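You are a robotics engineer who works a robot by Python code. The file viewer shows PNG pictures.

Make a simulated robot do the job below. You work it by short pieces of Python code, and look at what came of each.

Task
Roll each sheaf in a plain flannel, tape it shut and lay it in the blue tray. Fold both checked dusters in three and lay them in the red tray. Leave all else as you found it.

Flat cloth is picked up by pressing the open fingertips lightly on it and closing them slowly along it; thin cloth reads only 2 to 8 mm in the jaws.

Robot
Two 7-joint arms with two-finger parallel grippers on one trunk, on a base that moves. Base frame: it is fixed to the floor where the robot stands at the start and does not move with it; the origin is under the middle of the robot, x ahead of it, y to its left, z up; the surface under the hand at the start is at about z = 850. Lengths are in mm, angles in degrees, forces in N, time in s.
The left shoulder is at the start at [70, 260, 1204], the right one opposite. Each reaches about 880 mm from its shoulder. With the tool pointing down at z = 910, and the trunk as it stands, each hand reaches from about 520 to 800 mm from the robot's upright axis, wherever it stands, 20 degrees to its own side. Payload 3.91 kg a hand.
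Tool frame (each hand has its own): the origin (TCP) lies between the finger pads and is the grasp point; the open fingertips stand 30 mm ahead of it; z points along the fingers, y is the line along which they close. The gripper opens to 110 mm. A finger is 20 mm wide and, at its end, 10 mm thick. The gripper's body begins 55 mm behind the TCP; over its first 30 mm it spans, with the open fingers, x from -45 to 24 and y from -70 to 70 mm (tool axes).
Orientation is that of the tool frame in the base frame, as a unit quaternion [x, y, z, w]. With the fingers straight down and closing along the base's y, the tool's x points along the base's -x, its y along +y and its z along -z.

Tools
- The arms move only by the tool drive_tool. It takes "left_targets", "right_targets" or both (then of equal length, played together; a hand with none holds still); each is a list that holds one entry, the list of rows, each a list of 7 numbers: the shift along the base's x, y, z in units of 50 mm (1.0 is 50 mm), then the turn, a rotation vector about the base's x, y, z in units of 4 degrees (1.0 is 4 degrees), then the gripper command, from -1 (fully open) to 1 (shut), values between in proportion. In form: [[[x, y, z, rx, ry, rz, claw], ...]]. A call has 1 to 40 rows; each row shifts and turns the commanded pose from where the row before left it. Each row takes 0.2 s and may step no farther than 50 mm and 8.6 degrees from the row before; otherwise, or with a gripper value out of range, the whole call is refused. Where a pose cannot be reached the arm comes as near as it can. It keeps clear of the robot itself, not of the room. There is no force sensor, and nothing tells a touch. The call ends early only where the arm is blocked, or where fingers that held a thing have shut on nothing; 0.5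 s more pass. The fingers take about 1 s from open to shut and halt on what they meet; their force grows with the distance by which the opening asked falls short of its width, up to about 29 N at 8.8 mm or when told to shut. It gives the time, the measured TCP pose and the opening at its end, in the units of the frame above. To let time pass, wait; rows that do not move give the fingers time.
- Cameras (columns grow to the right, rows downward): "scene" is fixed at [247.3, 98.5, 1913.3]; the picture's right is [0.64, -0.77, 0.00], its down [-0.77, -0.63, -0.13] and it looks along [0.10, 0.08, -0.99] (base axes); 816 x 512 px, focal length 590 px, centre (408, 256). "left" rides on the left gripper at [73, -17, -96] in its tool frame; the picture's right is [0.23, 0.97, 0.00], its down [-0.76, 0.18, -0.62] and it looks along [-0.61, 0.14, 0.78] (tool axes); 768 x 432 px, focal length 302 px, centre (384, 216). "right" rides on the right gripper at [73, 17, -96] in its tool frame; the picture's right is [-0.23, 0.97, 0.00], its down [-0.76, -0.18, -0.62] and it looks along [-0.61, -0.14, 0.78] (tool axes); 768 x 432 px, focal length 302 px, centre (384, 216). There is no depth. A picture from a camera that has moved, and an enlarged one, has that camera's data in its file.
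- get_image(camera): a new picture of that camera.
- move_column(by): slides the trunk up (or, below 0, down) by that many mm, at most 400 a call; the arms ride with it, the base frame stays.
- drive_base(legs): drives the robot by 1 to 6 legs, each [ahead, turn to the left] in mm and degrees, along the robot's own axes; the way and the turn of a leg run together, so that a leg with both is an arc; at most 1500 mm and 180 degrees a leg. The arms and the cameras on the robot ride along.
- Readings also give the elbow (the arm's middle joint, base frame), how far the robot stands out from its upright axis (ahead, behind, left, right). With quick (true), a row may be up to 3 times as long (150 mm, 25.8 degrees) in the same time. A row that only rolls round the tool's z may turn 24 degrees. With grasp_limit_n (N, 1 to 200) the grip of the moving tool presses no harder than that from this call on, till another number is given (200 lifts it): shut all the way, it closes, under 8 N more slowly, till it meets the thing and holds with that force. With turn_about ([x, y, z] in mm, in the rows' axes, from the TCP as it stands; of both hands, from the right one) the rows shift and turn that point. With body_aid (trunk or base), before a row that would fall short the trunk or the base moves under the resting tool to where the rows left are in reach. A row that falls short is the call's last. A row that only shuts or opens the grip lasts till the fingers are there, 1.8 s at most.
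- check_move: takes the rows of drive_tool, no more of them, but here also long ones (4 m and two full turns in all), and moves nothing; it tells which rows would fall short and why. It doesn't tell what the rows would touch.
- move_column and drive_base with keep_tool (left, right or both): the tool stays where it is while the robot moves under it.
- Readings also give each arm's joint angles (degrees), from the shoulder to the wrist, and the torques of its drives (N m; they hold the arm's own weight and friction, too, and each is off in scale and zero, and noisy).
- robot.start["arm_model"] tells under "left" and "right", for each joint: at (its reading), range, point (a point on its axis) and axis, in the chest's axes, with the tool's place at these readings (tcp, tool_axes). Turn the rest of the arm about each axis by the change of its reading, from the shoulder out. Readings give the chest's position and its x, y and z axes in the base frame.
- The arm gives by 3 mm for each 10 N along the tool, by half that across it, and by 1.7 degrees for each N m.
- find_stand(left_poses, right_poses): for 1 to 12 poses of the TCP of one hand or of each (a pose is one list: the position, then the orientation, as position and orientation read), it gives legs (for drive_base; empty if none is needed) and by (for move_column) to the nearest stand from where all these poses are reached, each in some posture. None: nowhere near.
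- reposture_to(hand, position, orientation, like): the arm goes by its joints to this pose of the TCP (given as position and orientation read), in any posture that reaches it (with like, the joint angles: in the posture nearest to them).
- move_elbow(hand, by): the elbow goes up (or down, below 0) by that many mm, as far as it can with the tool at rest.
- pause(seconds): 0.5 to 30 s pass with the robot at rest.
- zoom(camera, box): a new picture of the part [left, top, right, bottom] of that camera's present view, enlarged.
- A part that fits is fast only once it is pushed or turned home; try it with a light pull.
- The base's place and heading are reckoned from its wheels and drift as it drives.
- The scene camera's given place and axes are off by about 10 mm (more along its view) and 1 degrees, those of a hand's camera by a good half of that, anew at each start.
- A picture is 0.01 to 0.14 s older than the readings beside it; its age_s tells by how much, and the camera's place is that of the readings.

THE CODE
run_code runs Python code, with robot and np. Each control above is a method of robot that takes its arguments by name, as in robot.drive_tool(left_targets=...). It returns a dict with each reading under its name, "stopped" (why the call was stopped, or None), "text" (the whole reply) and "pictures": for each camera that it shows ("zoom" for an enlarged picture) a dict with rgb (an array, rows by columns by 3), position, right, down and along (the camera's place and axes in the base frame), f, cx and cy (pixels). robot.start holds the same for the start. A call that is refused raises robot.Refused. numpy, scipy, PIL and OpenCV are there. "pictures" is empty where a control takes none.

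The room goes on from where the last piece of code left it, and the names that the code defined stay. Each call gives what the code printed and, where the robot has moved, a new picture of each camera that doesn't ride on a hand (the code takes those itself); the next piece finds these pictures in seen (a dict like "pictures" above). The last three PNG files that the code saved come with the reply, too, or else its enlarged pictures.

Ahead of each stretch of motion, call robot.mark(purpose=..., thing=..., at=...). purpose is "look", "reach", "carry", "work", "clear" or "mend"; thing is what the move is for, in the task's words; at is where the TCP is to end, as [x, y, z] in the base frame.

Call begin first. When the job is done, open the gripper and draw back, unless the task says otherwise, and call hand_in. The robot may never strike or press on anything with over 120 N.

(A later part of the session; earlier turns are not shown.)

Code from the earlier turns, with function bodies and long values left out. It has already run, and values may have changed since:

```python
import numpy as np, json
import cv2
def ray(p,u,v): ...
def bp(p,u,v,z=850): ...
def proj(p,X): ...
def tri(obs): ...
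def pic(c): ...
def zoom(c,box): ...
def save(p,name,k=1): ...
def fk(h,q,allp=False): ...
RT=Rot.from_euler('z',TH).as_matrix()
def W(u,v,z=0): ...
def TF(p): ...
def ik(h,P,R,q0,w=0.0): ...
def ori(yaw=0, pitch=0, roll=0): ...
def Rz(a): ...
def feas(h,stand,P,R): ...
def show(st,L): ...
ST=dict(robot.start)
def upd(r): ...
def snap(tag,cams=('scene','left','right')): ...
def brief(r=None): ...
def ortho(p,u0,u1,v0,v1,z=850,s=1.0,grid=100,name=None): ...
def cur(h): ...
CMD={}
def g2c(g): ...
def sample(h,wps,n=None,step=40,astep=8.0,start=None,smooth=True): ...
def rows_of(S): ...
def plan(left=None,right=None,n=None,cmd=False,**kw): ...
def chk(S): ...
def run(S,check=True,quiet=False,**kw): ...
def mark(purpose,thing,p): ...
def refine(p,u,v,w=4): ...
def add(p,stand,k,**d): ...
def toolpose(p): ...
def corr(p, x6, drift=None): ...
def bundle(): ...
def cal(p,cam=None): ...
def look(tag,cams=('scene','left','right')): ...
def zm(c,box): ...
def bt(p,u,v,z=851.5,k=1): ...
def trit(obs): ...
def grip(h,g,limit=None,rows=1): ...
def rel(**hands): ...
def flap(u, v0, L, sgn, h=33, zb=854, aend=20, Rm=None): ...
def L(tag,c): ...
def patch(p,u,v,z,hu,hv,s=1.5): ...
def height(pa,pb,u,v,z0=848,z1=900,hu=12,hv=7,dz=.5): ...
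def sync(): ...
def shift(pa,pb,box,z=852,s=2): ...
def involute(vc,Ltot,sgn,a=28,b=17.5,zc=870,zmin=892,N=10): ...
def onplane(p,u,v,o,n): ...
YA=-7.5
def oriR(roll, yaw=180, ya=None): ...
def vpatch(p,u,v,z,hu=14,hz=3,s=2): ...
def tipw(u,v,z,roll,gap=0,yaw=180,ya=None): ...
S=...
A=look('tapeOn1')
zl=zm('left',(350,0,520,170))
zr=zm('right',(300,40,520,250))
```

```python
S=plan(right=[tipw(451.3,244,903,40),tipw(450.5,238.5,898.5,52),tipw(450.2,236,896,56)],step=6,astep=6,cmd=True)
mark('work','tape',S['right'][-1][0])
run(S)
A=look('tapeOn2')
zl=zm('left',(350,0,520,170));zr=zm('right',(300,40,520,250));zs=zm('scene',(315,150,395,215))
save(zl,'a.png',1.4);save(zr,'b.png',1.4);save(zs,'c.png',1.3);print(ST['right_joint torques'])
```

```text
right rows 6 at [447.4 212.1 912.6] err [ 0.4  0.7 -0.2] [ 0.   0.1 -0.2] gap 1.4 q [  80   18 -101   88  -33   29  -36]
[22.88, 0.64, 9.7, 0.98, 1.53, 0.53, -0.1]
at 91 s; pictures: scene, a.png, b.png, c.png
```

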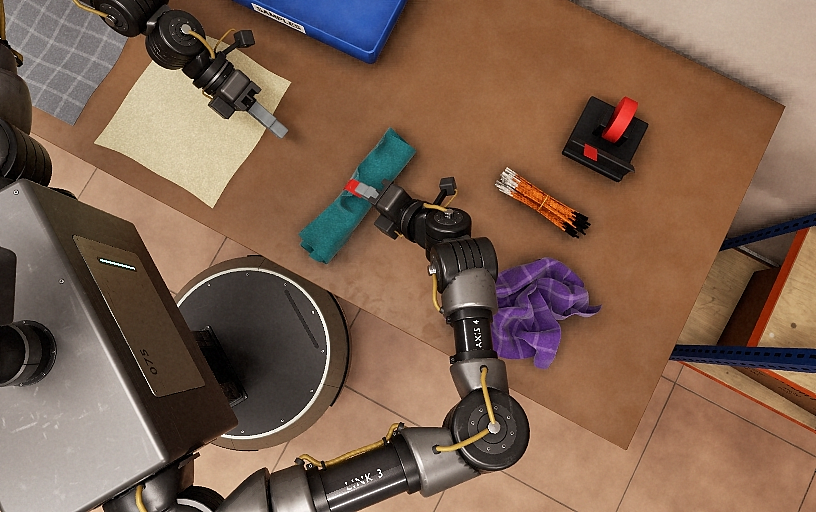

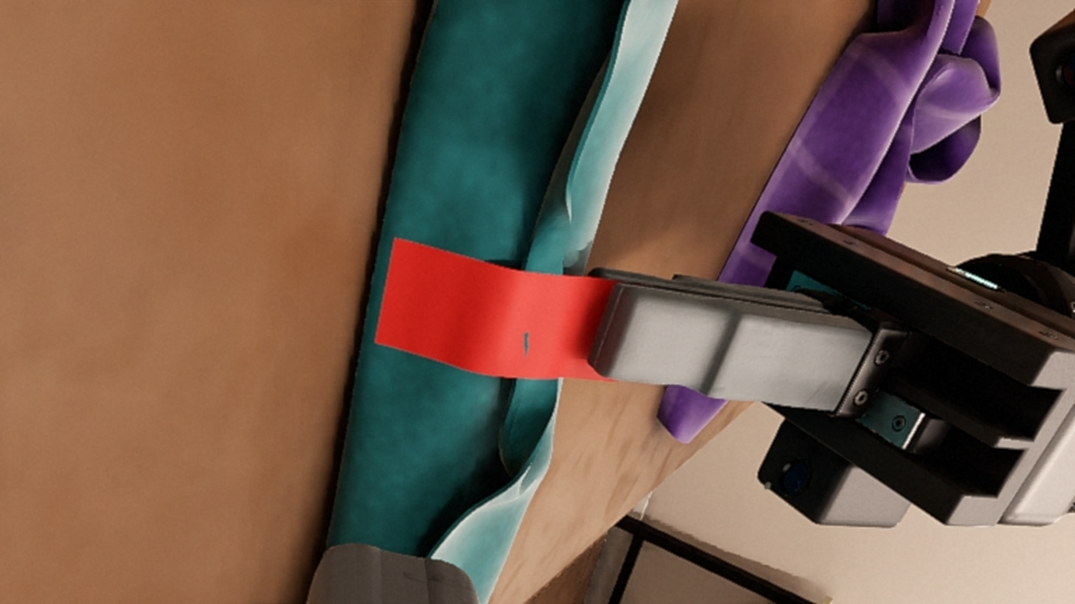

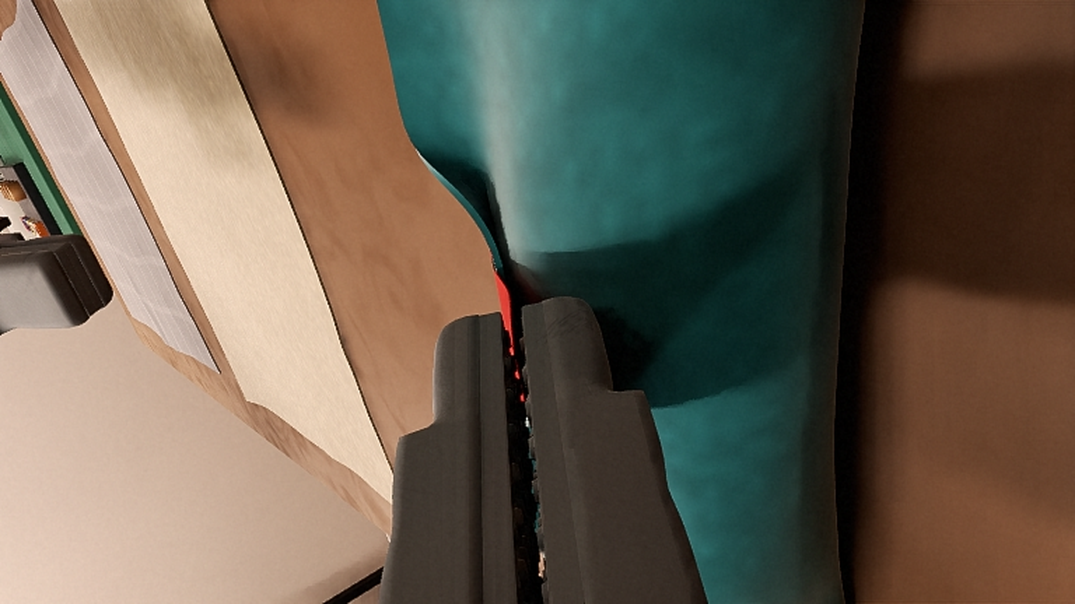

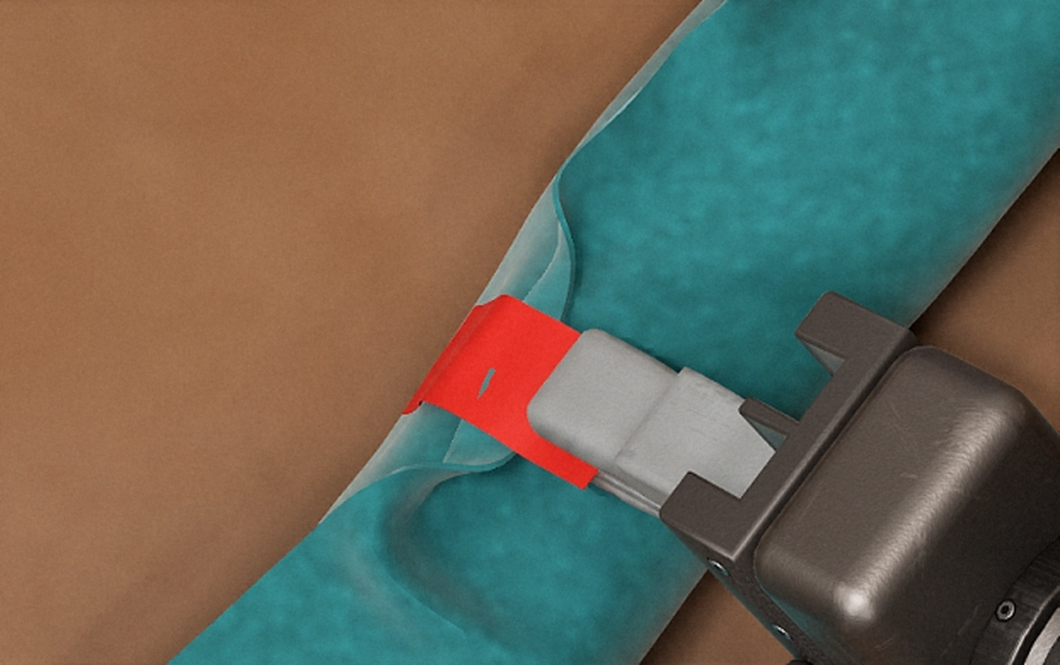

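```python
S=plan(left=[tipw(460,320,925,-45),tipw(453,268,899,-35),tipw(451.5,257,886,-35),tipw(451.3,255,882.3,-35)],step=20,cmd=True)
mark('work','tape',S['left'][-1][0])
run(S)
print(ST['left_joint torques'])
A=look('tapeOn3')
zl=zm('left',(300,40,520,250));zr=zm('right',(300,40,520,250));zs=zm('scene',(315,150,395,215))
save(zl,'a.png',1.4);save(zr,'b.png',1.4)
```

```text
left rows 8 at [454.5 273.4 908.1] err [1.  1.3 1.2] [ 0.  -0.2  0. ] gap 0.0 q [  92   38 -114  126  -36  -20    9]
[13.45, -0.42, 7.97, 0.62, 1.09, -0.48, -0.14]
at 93 s; pictures: scene, a.png, b.png
```

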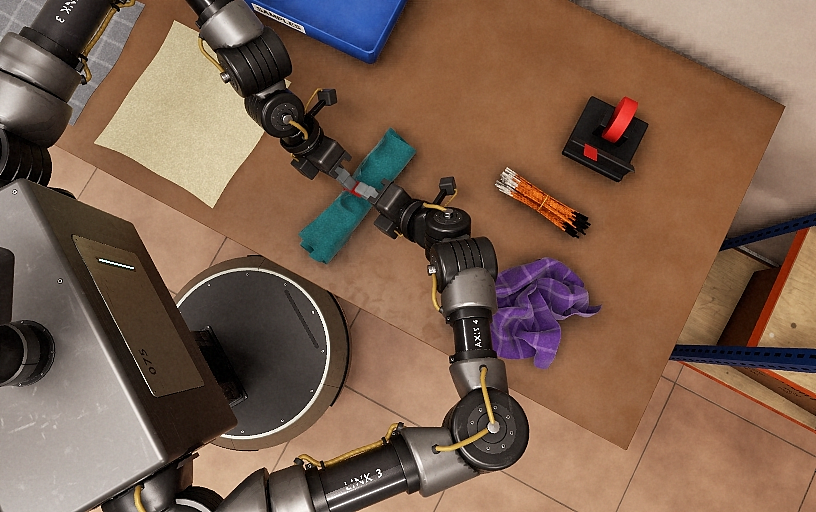

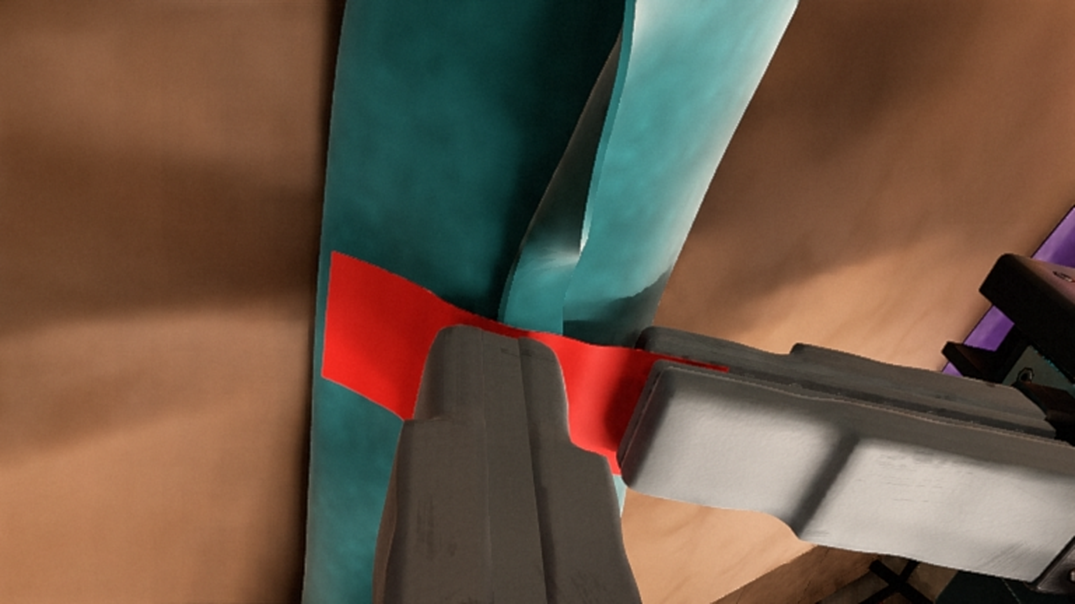

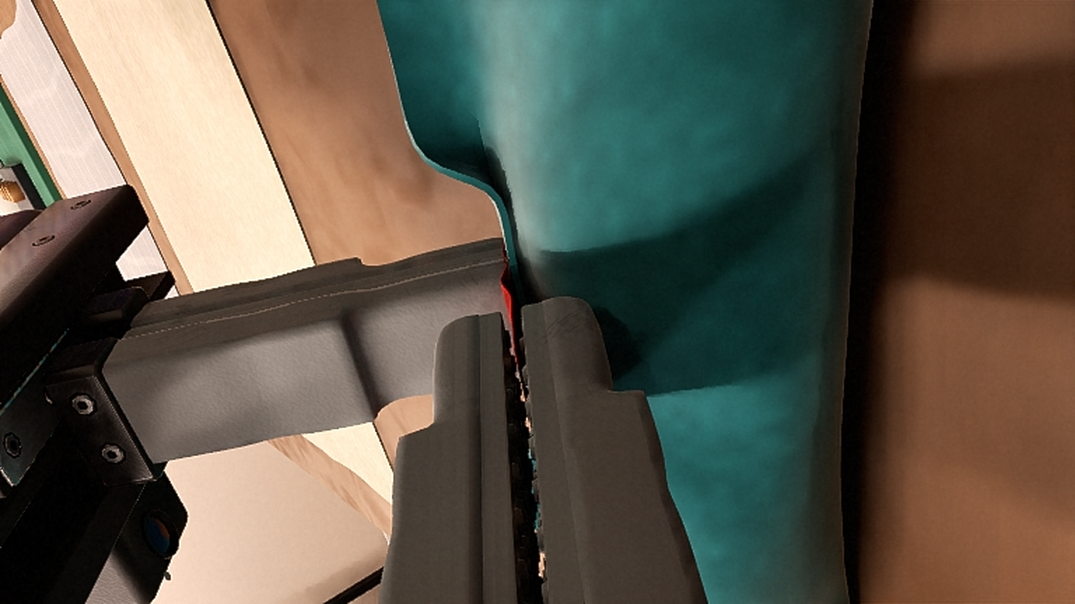

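```python
c,Rc=CMD['right'];zt=Rc[:,2];up=Rc[:,1]*np.sign(Rc[2,1])
mark('clear','tape',c+up*6-zt*35)
rel(right=[tuple(up*2)+(8,),tuple(up*3)+(14,),tuple(up*1)+(14,),tuple(-zt*8)+(14,),tuple(-zt*12)+(14,),tuple(-zt*15)+(14,)])
A=look('tapeOn4')
zl=zm('left',(300,40,520,250));zs=zm('scene',(315,150,395,215))
save(zl,'a.png',1.4);save(zs,'b.png',1.3)
```

```text
right [444.3 187.  937.6] gap 13.4 tq [23.03, 0.34, 9.1, 0.39, 1.45, 0.52, -0.11]
at 95 s; pictures: scene, a.png, b.png
```

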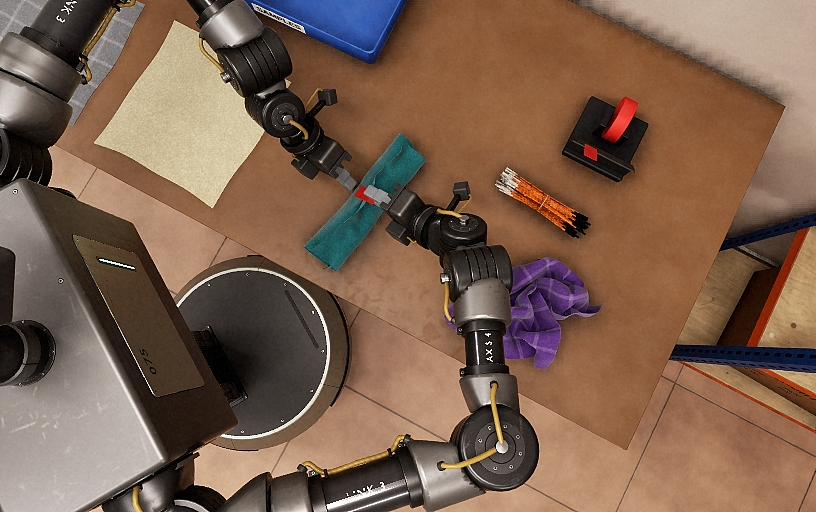

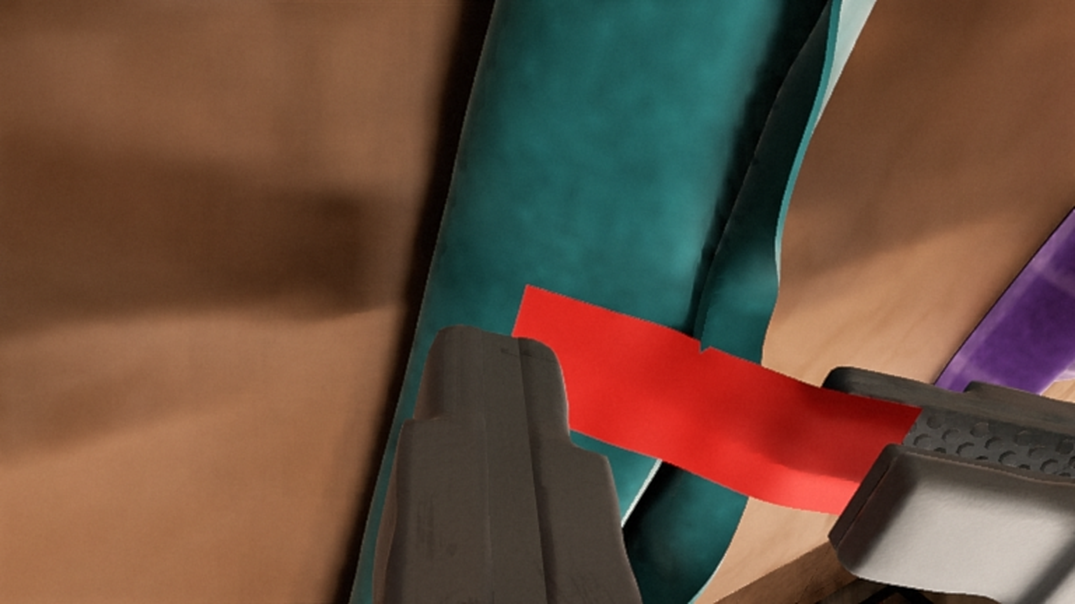

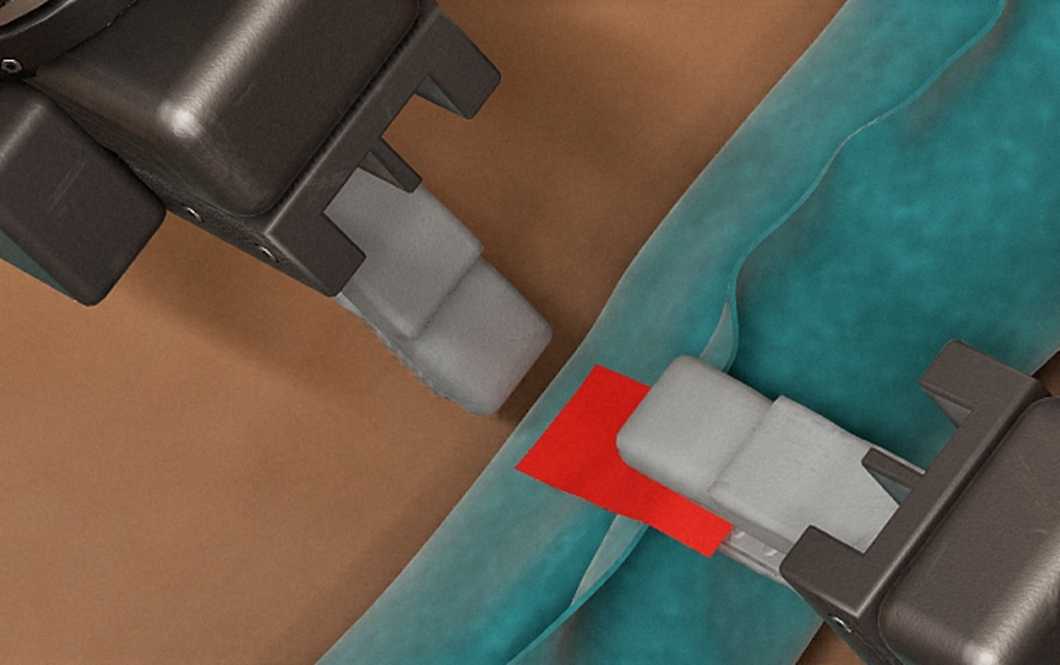

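```python
def padw(u,v,z,roll,gap,ya=None):   # pose that puts the tip of the lower (right) pad here
    R=oriR(roll,180,ya);upv=R[:,1]*np.sign(R[1,1]);return (np.array([u,v,z])-30*R[:,2]+upv*gap/2,R,gap)
c,Rc=CMD['right'];print('pad tip now',c+30*Rc[:,2]-up*7)
S=plan(right=[padw(448.5,220,906,52,14),padw(449.5,229,899,46,14)],left=[tipw(452,264,893,-38),tipw(453,272,902,-42)],step=6,astep=5,cmd=True)
mark('mend','tape',S['right'][-1][0])
run(S)
A=look('tapeOn5')
zl=zm('left',(280,40,560,270));zs=zm('scene',(295,115,435,275))
save(zl,'a.png',1.4);save(ortho(zs,290,600,160,300,z=880,s=3.2,grid=10),'b.png');save(zm('right',(280,20,560,270)),'c.png',1.4)
```

```text
pad tip now [446.34 206.68 914.74]
left rows 5 at [456.7 293.2 924.9] err [1.1 1.3 0.6] [-0.1 -0.   0.1] gap 0.0 q [  90   47 -112  130  -29  -20    1]
right rows 5 at [447.8 213.3 925.3] err [0.5 0.9 0.4] [-0.1 -0.2 -0.2] gap 13.4 q [  86   15 -102   91  -39   23  -32]
at 97 s; pictures: scene, a.png, b.png, c.png
```

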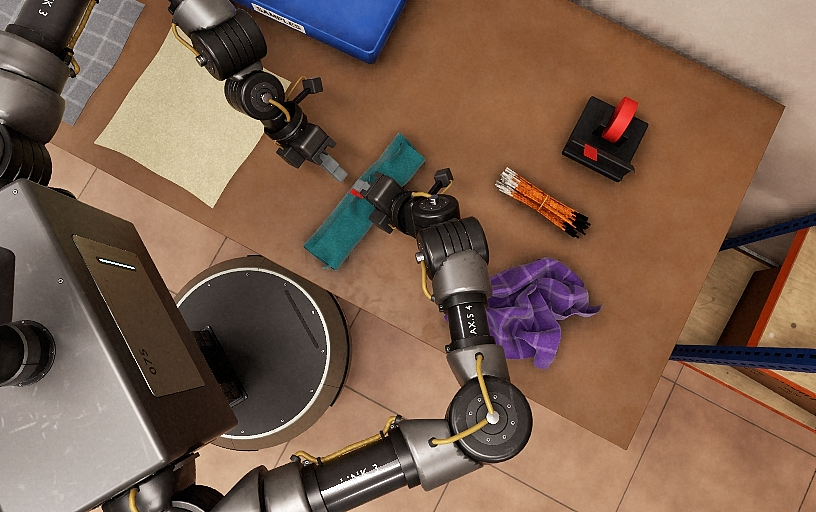

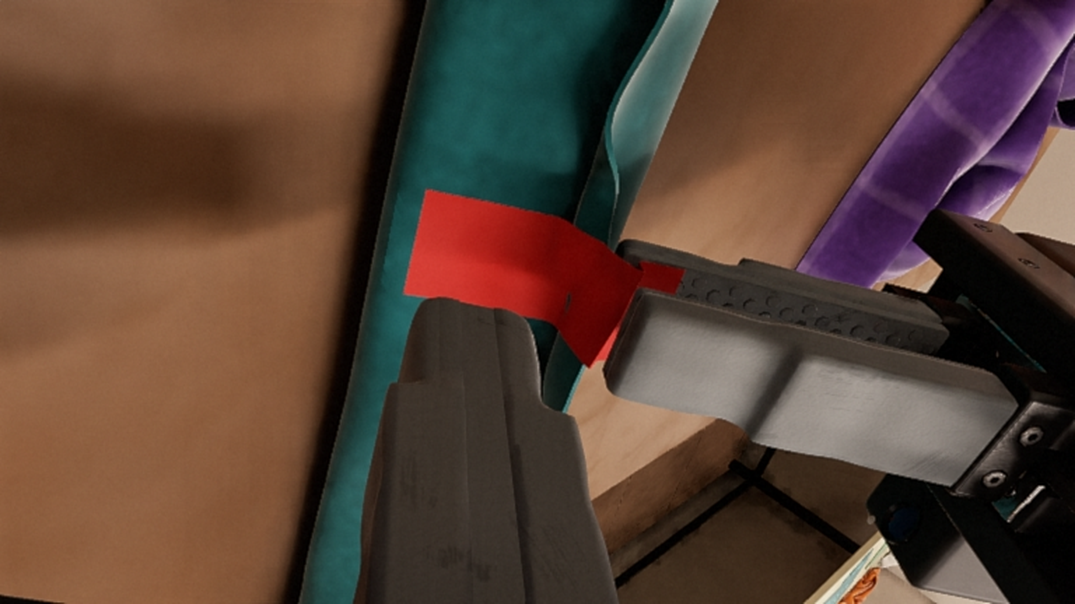

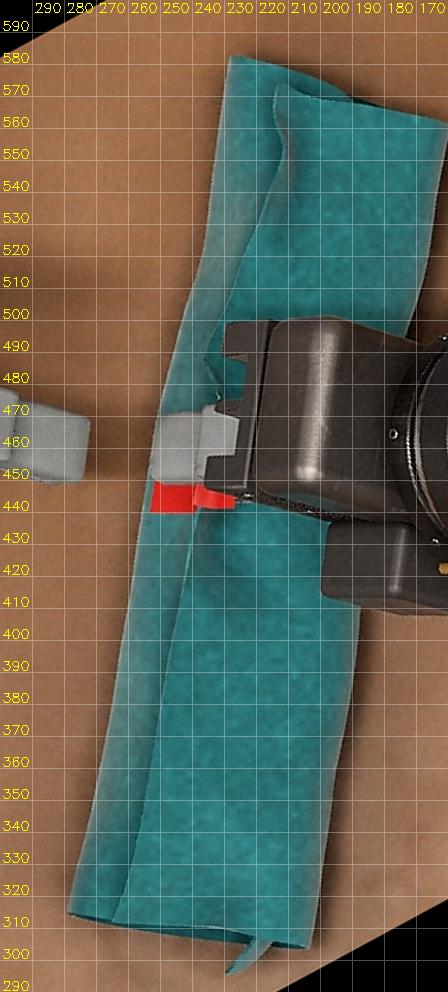

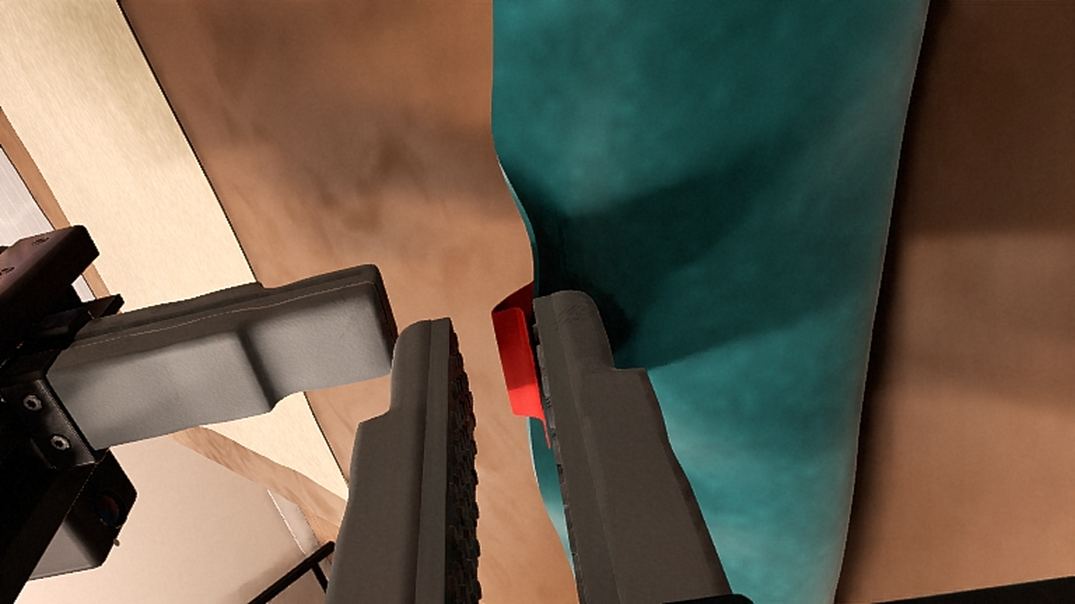

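```python
S=plan(right=[padw(448.5,221,898,38,14),padw(448,216,897,30,14)],left=[tipw(451,250,897,-45),tipw(450,241,889,-45),tipw(449.5,238,884,-45)],step=7,astep=4,cmd=True)
mark('work','tape',S['left'][-1][0])
run(S)
print(ST['left_joint torques'])
rel(left=[(0,-1,-2,0),(0,-.5,-1.5,0)]);print(cur('left')[0]-CMD['left'][0])
A=look('tapeOn6')
zl=zm('left',(280,40,560,270));save(zl,'a.png',1.4);save(zm('right',(280,20,560,270)),'c.png',1.4)
```

```text
left rows 6 at [453.2 260.  905.3] err [1.  0.9 0.1] [-0.   0.2 -0.1] gap 0.0 q [  86   43 -112  125  -24  -21   -2]
right rows 6 at [447.9 207.9 926.8] err [1.1 0.7 0.3] [-0.1  0.1 -0.2] gap 13.4 q [  95    9 -107   92  -46   18  -25]
[13.67, 0.35, 8.4, 2.12, 1.16, -0.13, -0.1]
left [453.4 258.5 902.5] gap 0.0 tq [12.84, 0.05, 8.09, 1.56, 1.18, -0.03, -0.16]
[1.17 0.96 0.79]
at 100 s; pictures: scene, a.png, c.png
```

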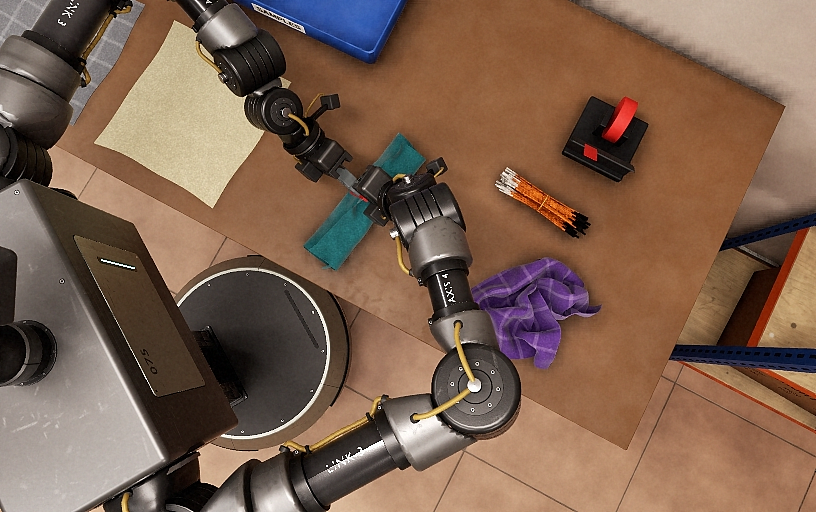

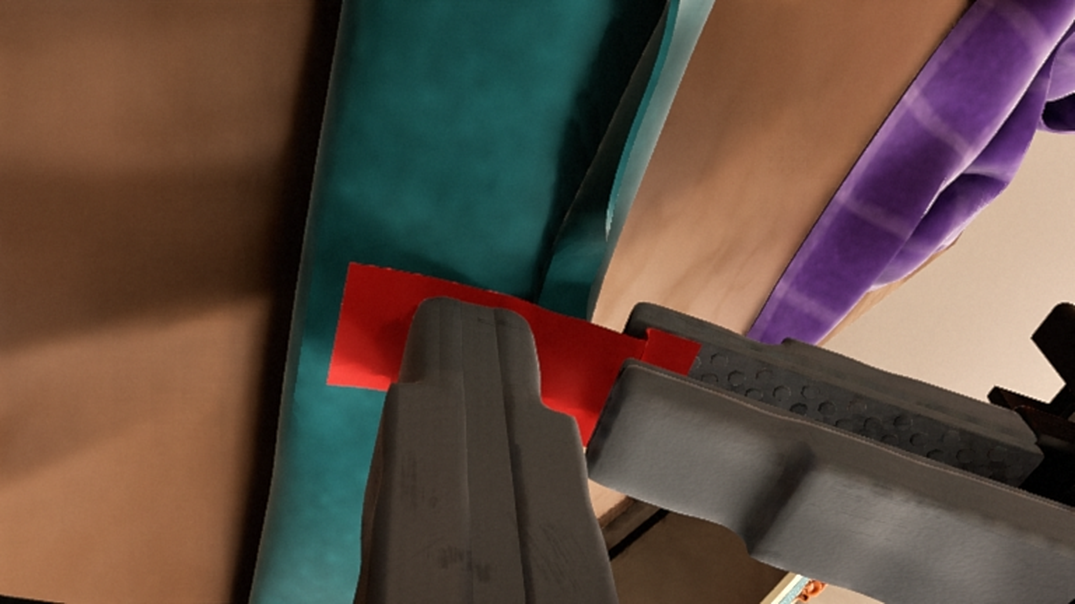

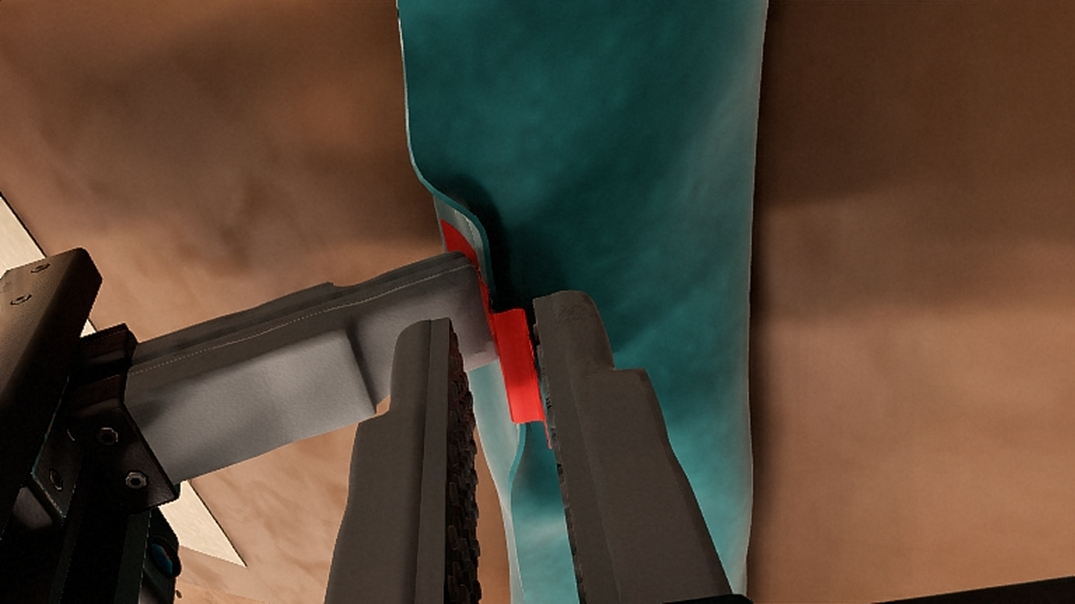

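```python
for i in range(4):
    rel(left=[(0,-1,-1.7,0)]);e=cur('left')[0]-CMD['left'][0];print(e)
    if e[2]>1.7:break
A=look('tapeOn7')
zl=zm('left',(280,40,560,270));save(zl,'a.png',1.4);save(zm('right',(280,20,560,270)),'c.png',1.4)
```

```text
left [453.2 258.1 901.9] gap 0.0 tq [12.15, -0.84, 7.06, 1.19, 0.95, -0.22, -0.16]
[0.89 1.6  1.89]
at 100 s; pictures: scene, a.png, c.png
```

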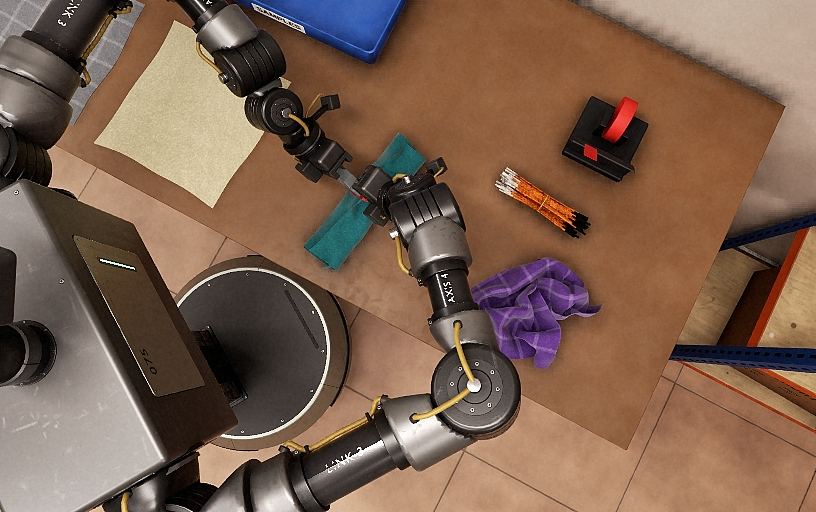

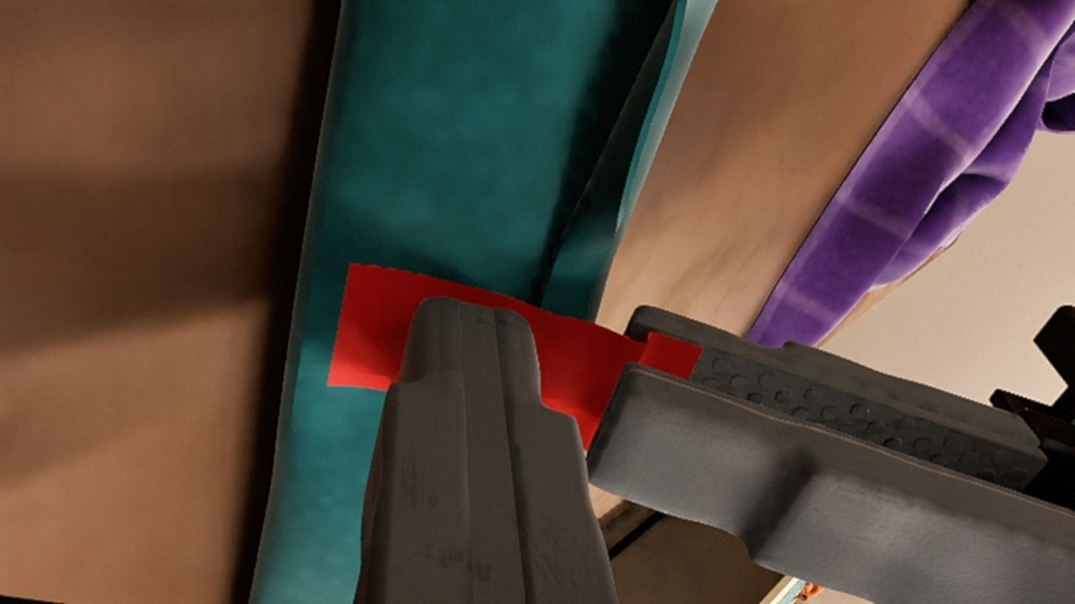

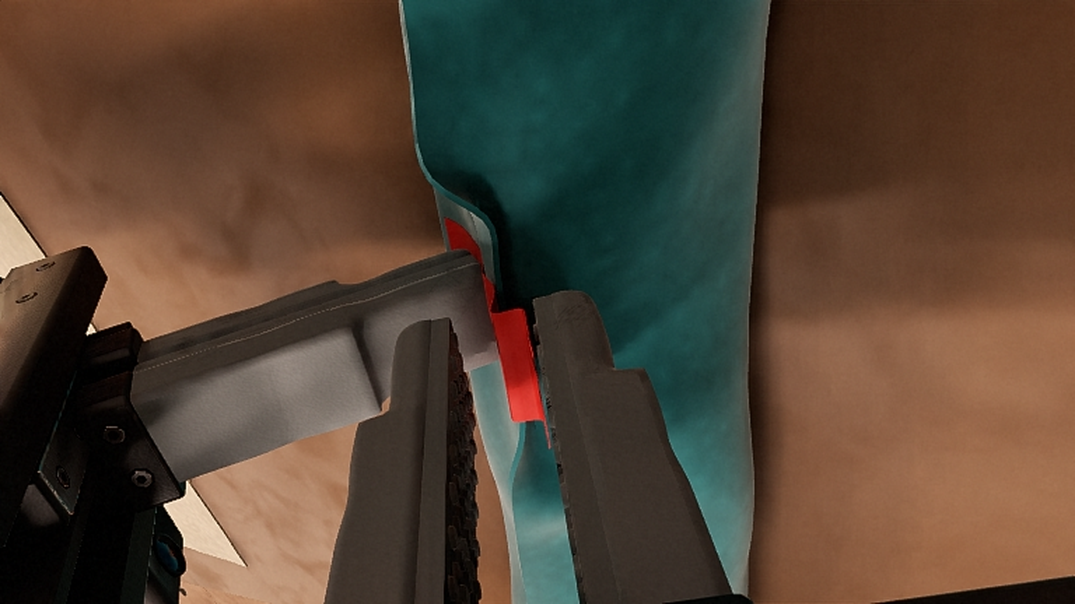

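```python
rel(left=[(0,-.3,-1,0)])
S=plan(right=[padw(447,208,894,26,22),padw(446,197,892,22,32)],step=4,astep=4,cmd=True)
mark('clear','tape',S['right'][-1][0])
run(S)
A=look('tapeOn8')
zl=zm('left',(280,40,560,270));save(zl,'a.png',1.4);save(zm('right',(260,20,560,270)),'c.png',1.4)
```

```text
left [453.2 258.  901.9] gap 0.0 tq [12.29, 0.07, 7.25, 1.49, 0.94, -0.12, -0.13]
right rows 3 at [446.6 201.5 926.1] err [0.2 0.9 0.3] [ 0.1 -0.1 -0.2] gap 31.4 q [  98    5 -109   92  -51   17  -23]
at 101 s; pictures: scene, a.png, c.png
```

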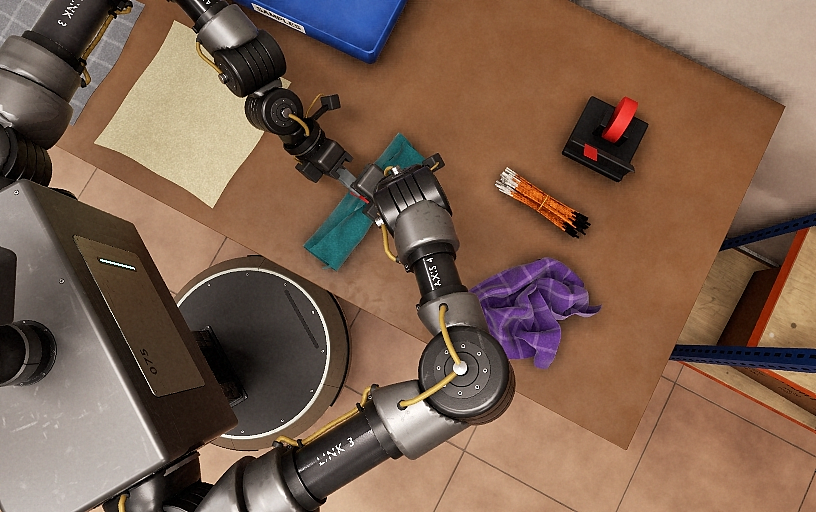

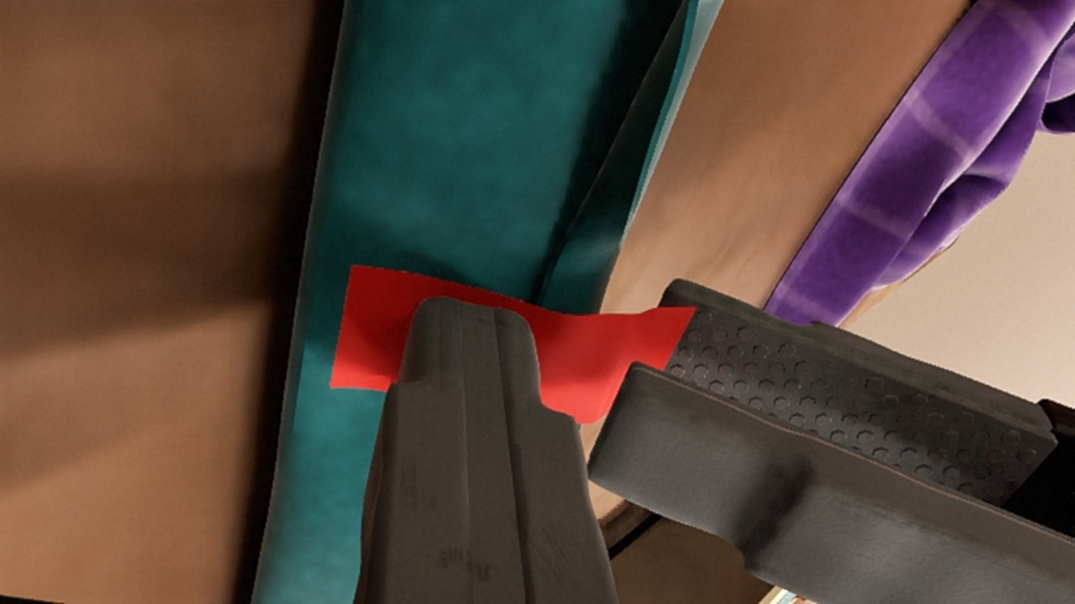

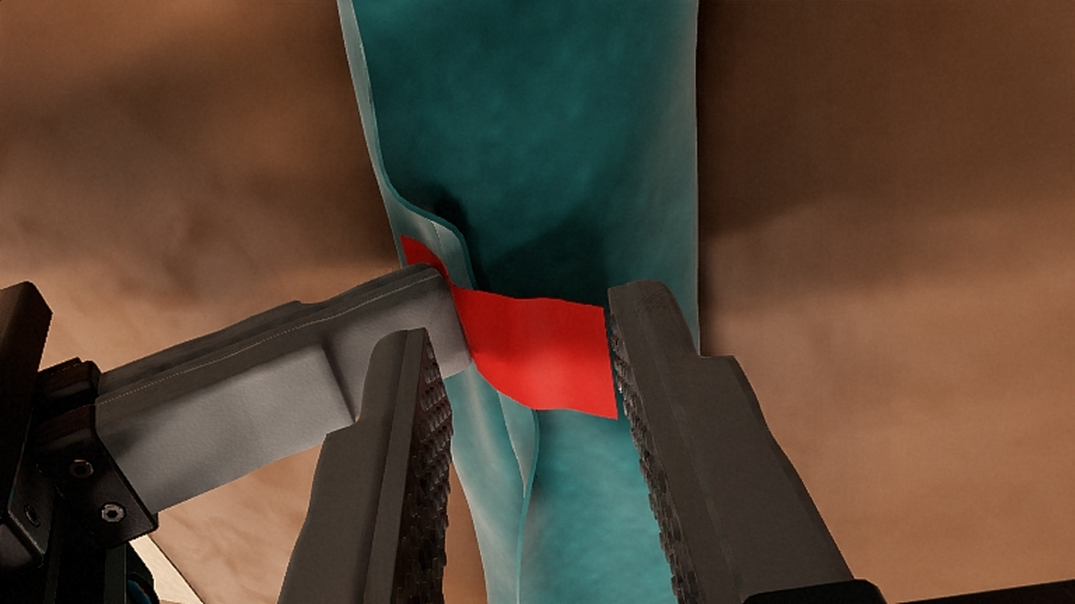

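```python
S=plan(right=[padw(445,184,887,20,46)],step=3,astep=4,cmd=True)
run(S)
A=look('tapeOn9',('right',));za=zm('right',(260,20,560,270))
def padu(u,v,z,roll,gap,ya=None):   # pose that puts the tip of the upper (left) pad here
    R=oriR(roll,180,ya);upv=R[:,1]*np.sign(R[1,1]);return (np.array([u,v,z])-30*R[:,2]-upv*gap/2,R,gap)
c,Rc=CMD['right'];print('upper pad tip',c+30*Rc[:,2]+Rc[:,1]*np.sign(Rc[1,1])*23)
save(za,'a.png',1.4)
```

```text
right rows 2 at [446.5 196.7 923.3] err [0.  1.5 0.2] [-0.  -0.3 -0.1] gap 46.1 q [  98    4 -110   91  -52   16  -23]
upper pad tip [450.64 226.86 902.73]
at 102 s; pictures: scene, a.png
```

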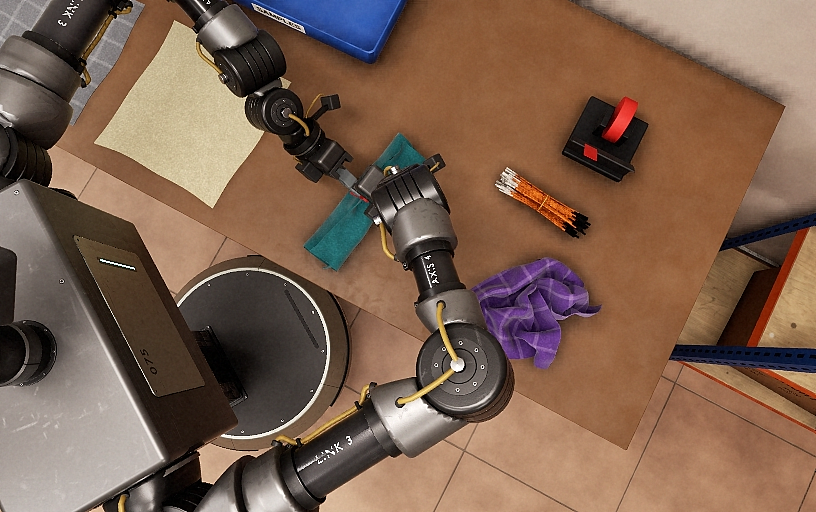

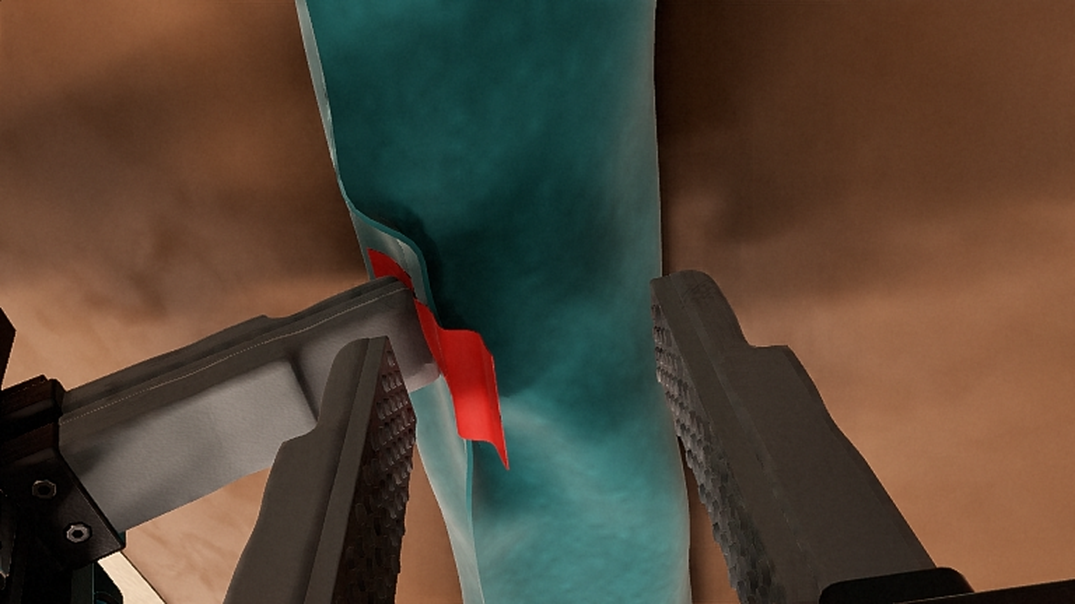

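```python
S=plan(right=[padu(450,224,896,18,46),padu(449.5,219,889,16,46),padu(449,213,887,14,46),padu(448.3,207,886.3,12,46),padu(447.6,201,885.3,10,46),padu(447,195,883.5,10,46)],step=4,astep=4,cmd=True)
mark('work','tape',S['right'][-1][0])
run(S);print(ST['right_joint torques'])
A=look('tapeOn10')
zl=zm('left',(280,40,560,270));save(zl,'a.png',1.4);save(zm('right',(200,20,520,270)),'c.png',1.4)
```

```text
right rows 9 at [443.8 168.7 909.6] err [0.5 1.3 0.5] [ 0.1 -0.1 -0.2] gap 46.1 q [ 100    1 -114   90  -57   14  -23]
[22.14, 1.44, 7.17, -2.03, 0.4, -0.04, -0.11]
at 105 s; pictures: scene, a.png, c.png
```

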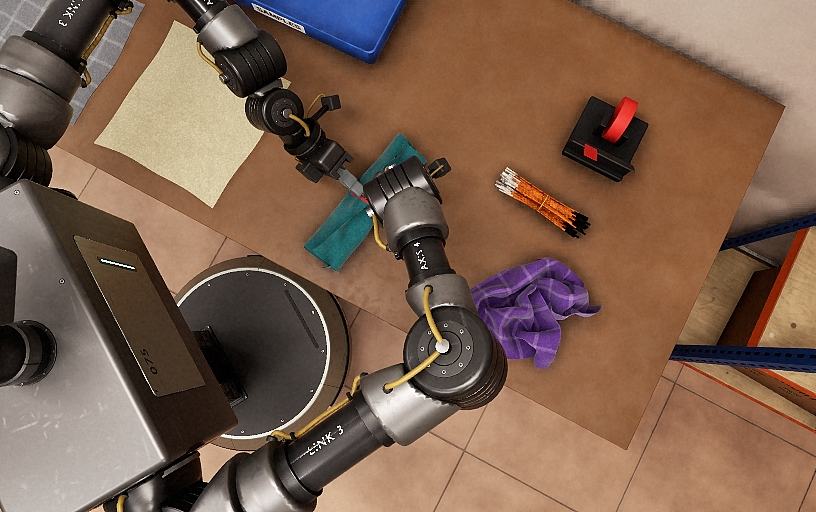

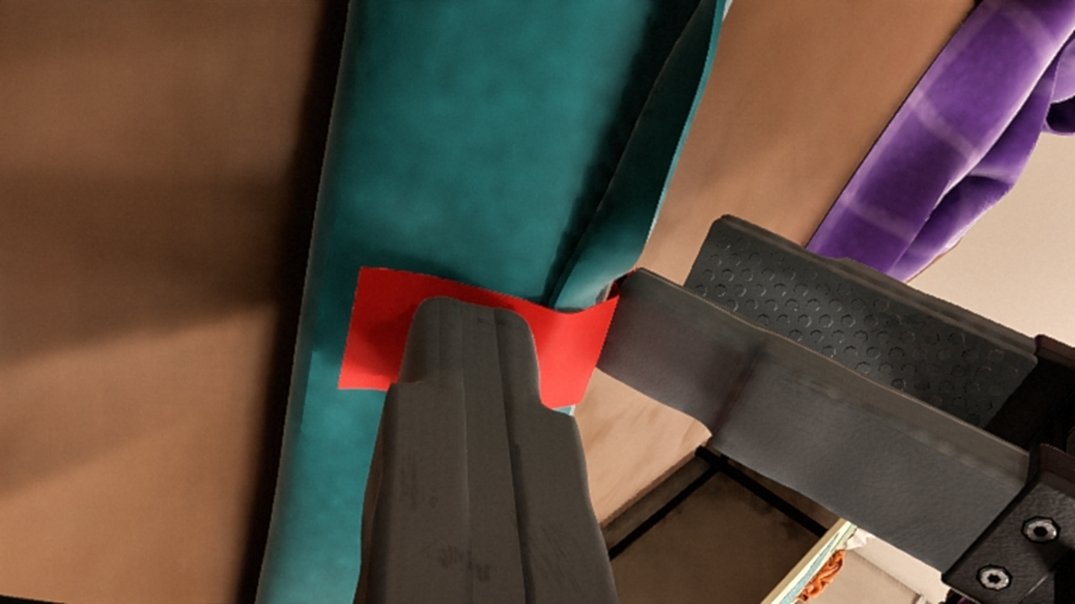

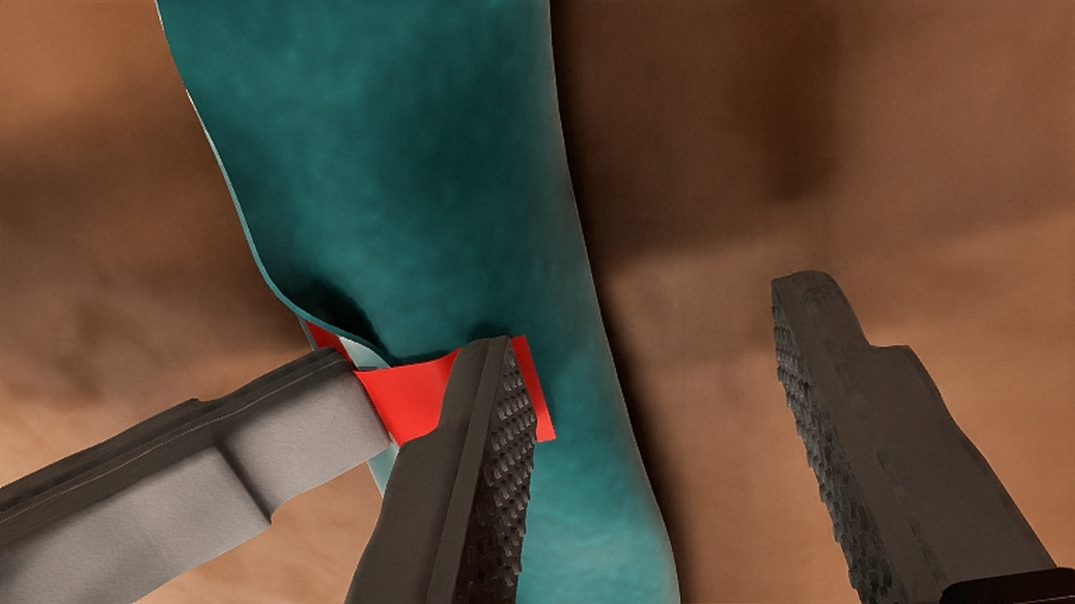

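```python
rel(right=[(0,0,-2.5,46),(0,0,0,46)]);print(cur('right')[0]-CMD['right'][0])
mark('clear','tape',(470,80,990))
cr=CMD['right'][0];cl=CMD['left'][0]
S=plan(right=[(cr+[0,-4,25],oriR(10),46),((475,110,975),oriR(5),56),((520,30,1000),ori(150),66)],
       left=[(cl+[1,10,16],oriR(-44),0),((455,262,960),oriR(-22),50),((445,222,965),oriR(0,180,-9),84)],step=25,cmd=True)
run(S)
A=look('taped')
zl=zm('left',(250,0,560,270));save(zl,'a.png',1.5)
zs=zm('scene',(295,115,445,285));save(zs,'b.png',1.4)
```

```text
right [444.  169.  907.5] gap 46.1 tq [21.8, 2.08, 7.41, -1.51, 0.42, 0.03, -0.1]
[0.64 1.59 0.95]
left rows 8 at [445.2 222.4 965.7] err [0.2 0.4 0.7] [ 0.2 -0.2  0. ] gap 84.0 q [ 111    7 -115  106  -63   14   30]
right rows 8 at [ 520.6   29.8 1001. ] err [ 0.6 -0.2  1. ] [ 0.  -0.3 -0.1] gap 66.2 q [ 108   -5 -123   56  -70   34  -29]
at 107 s; pictures: scene, a.png, b.png
```

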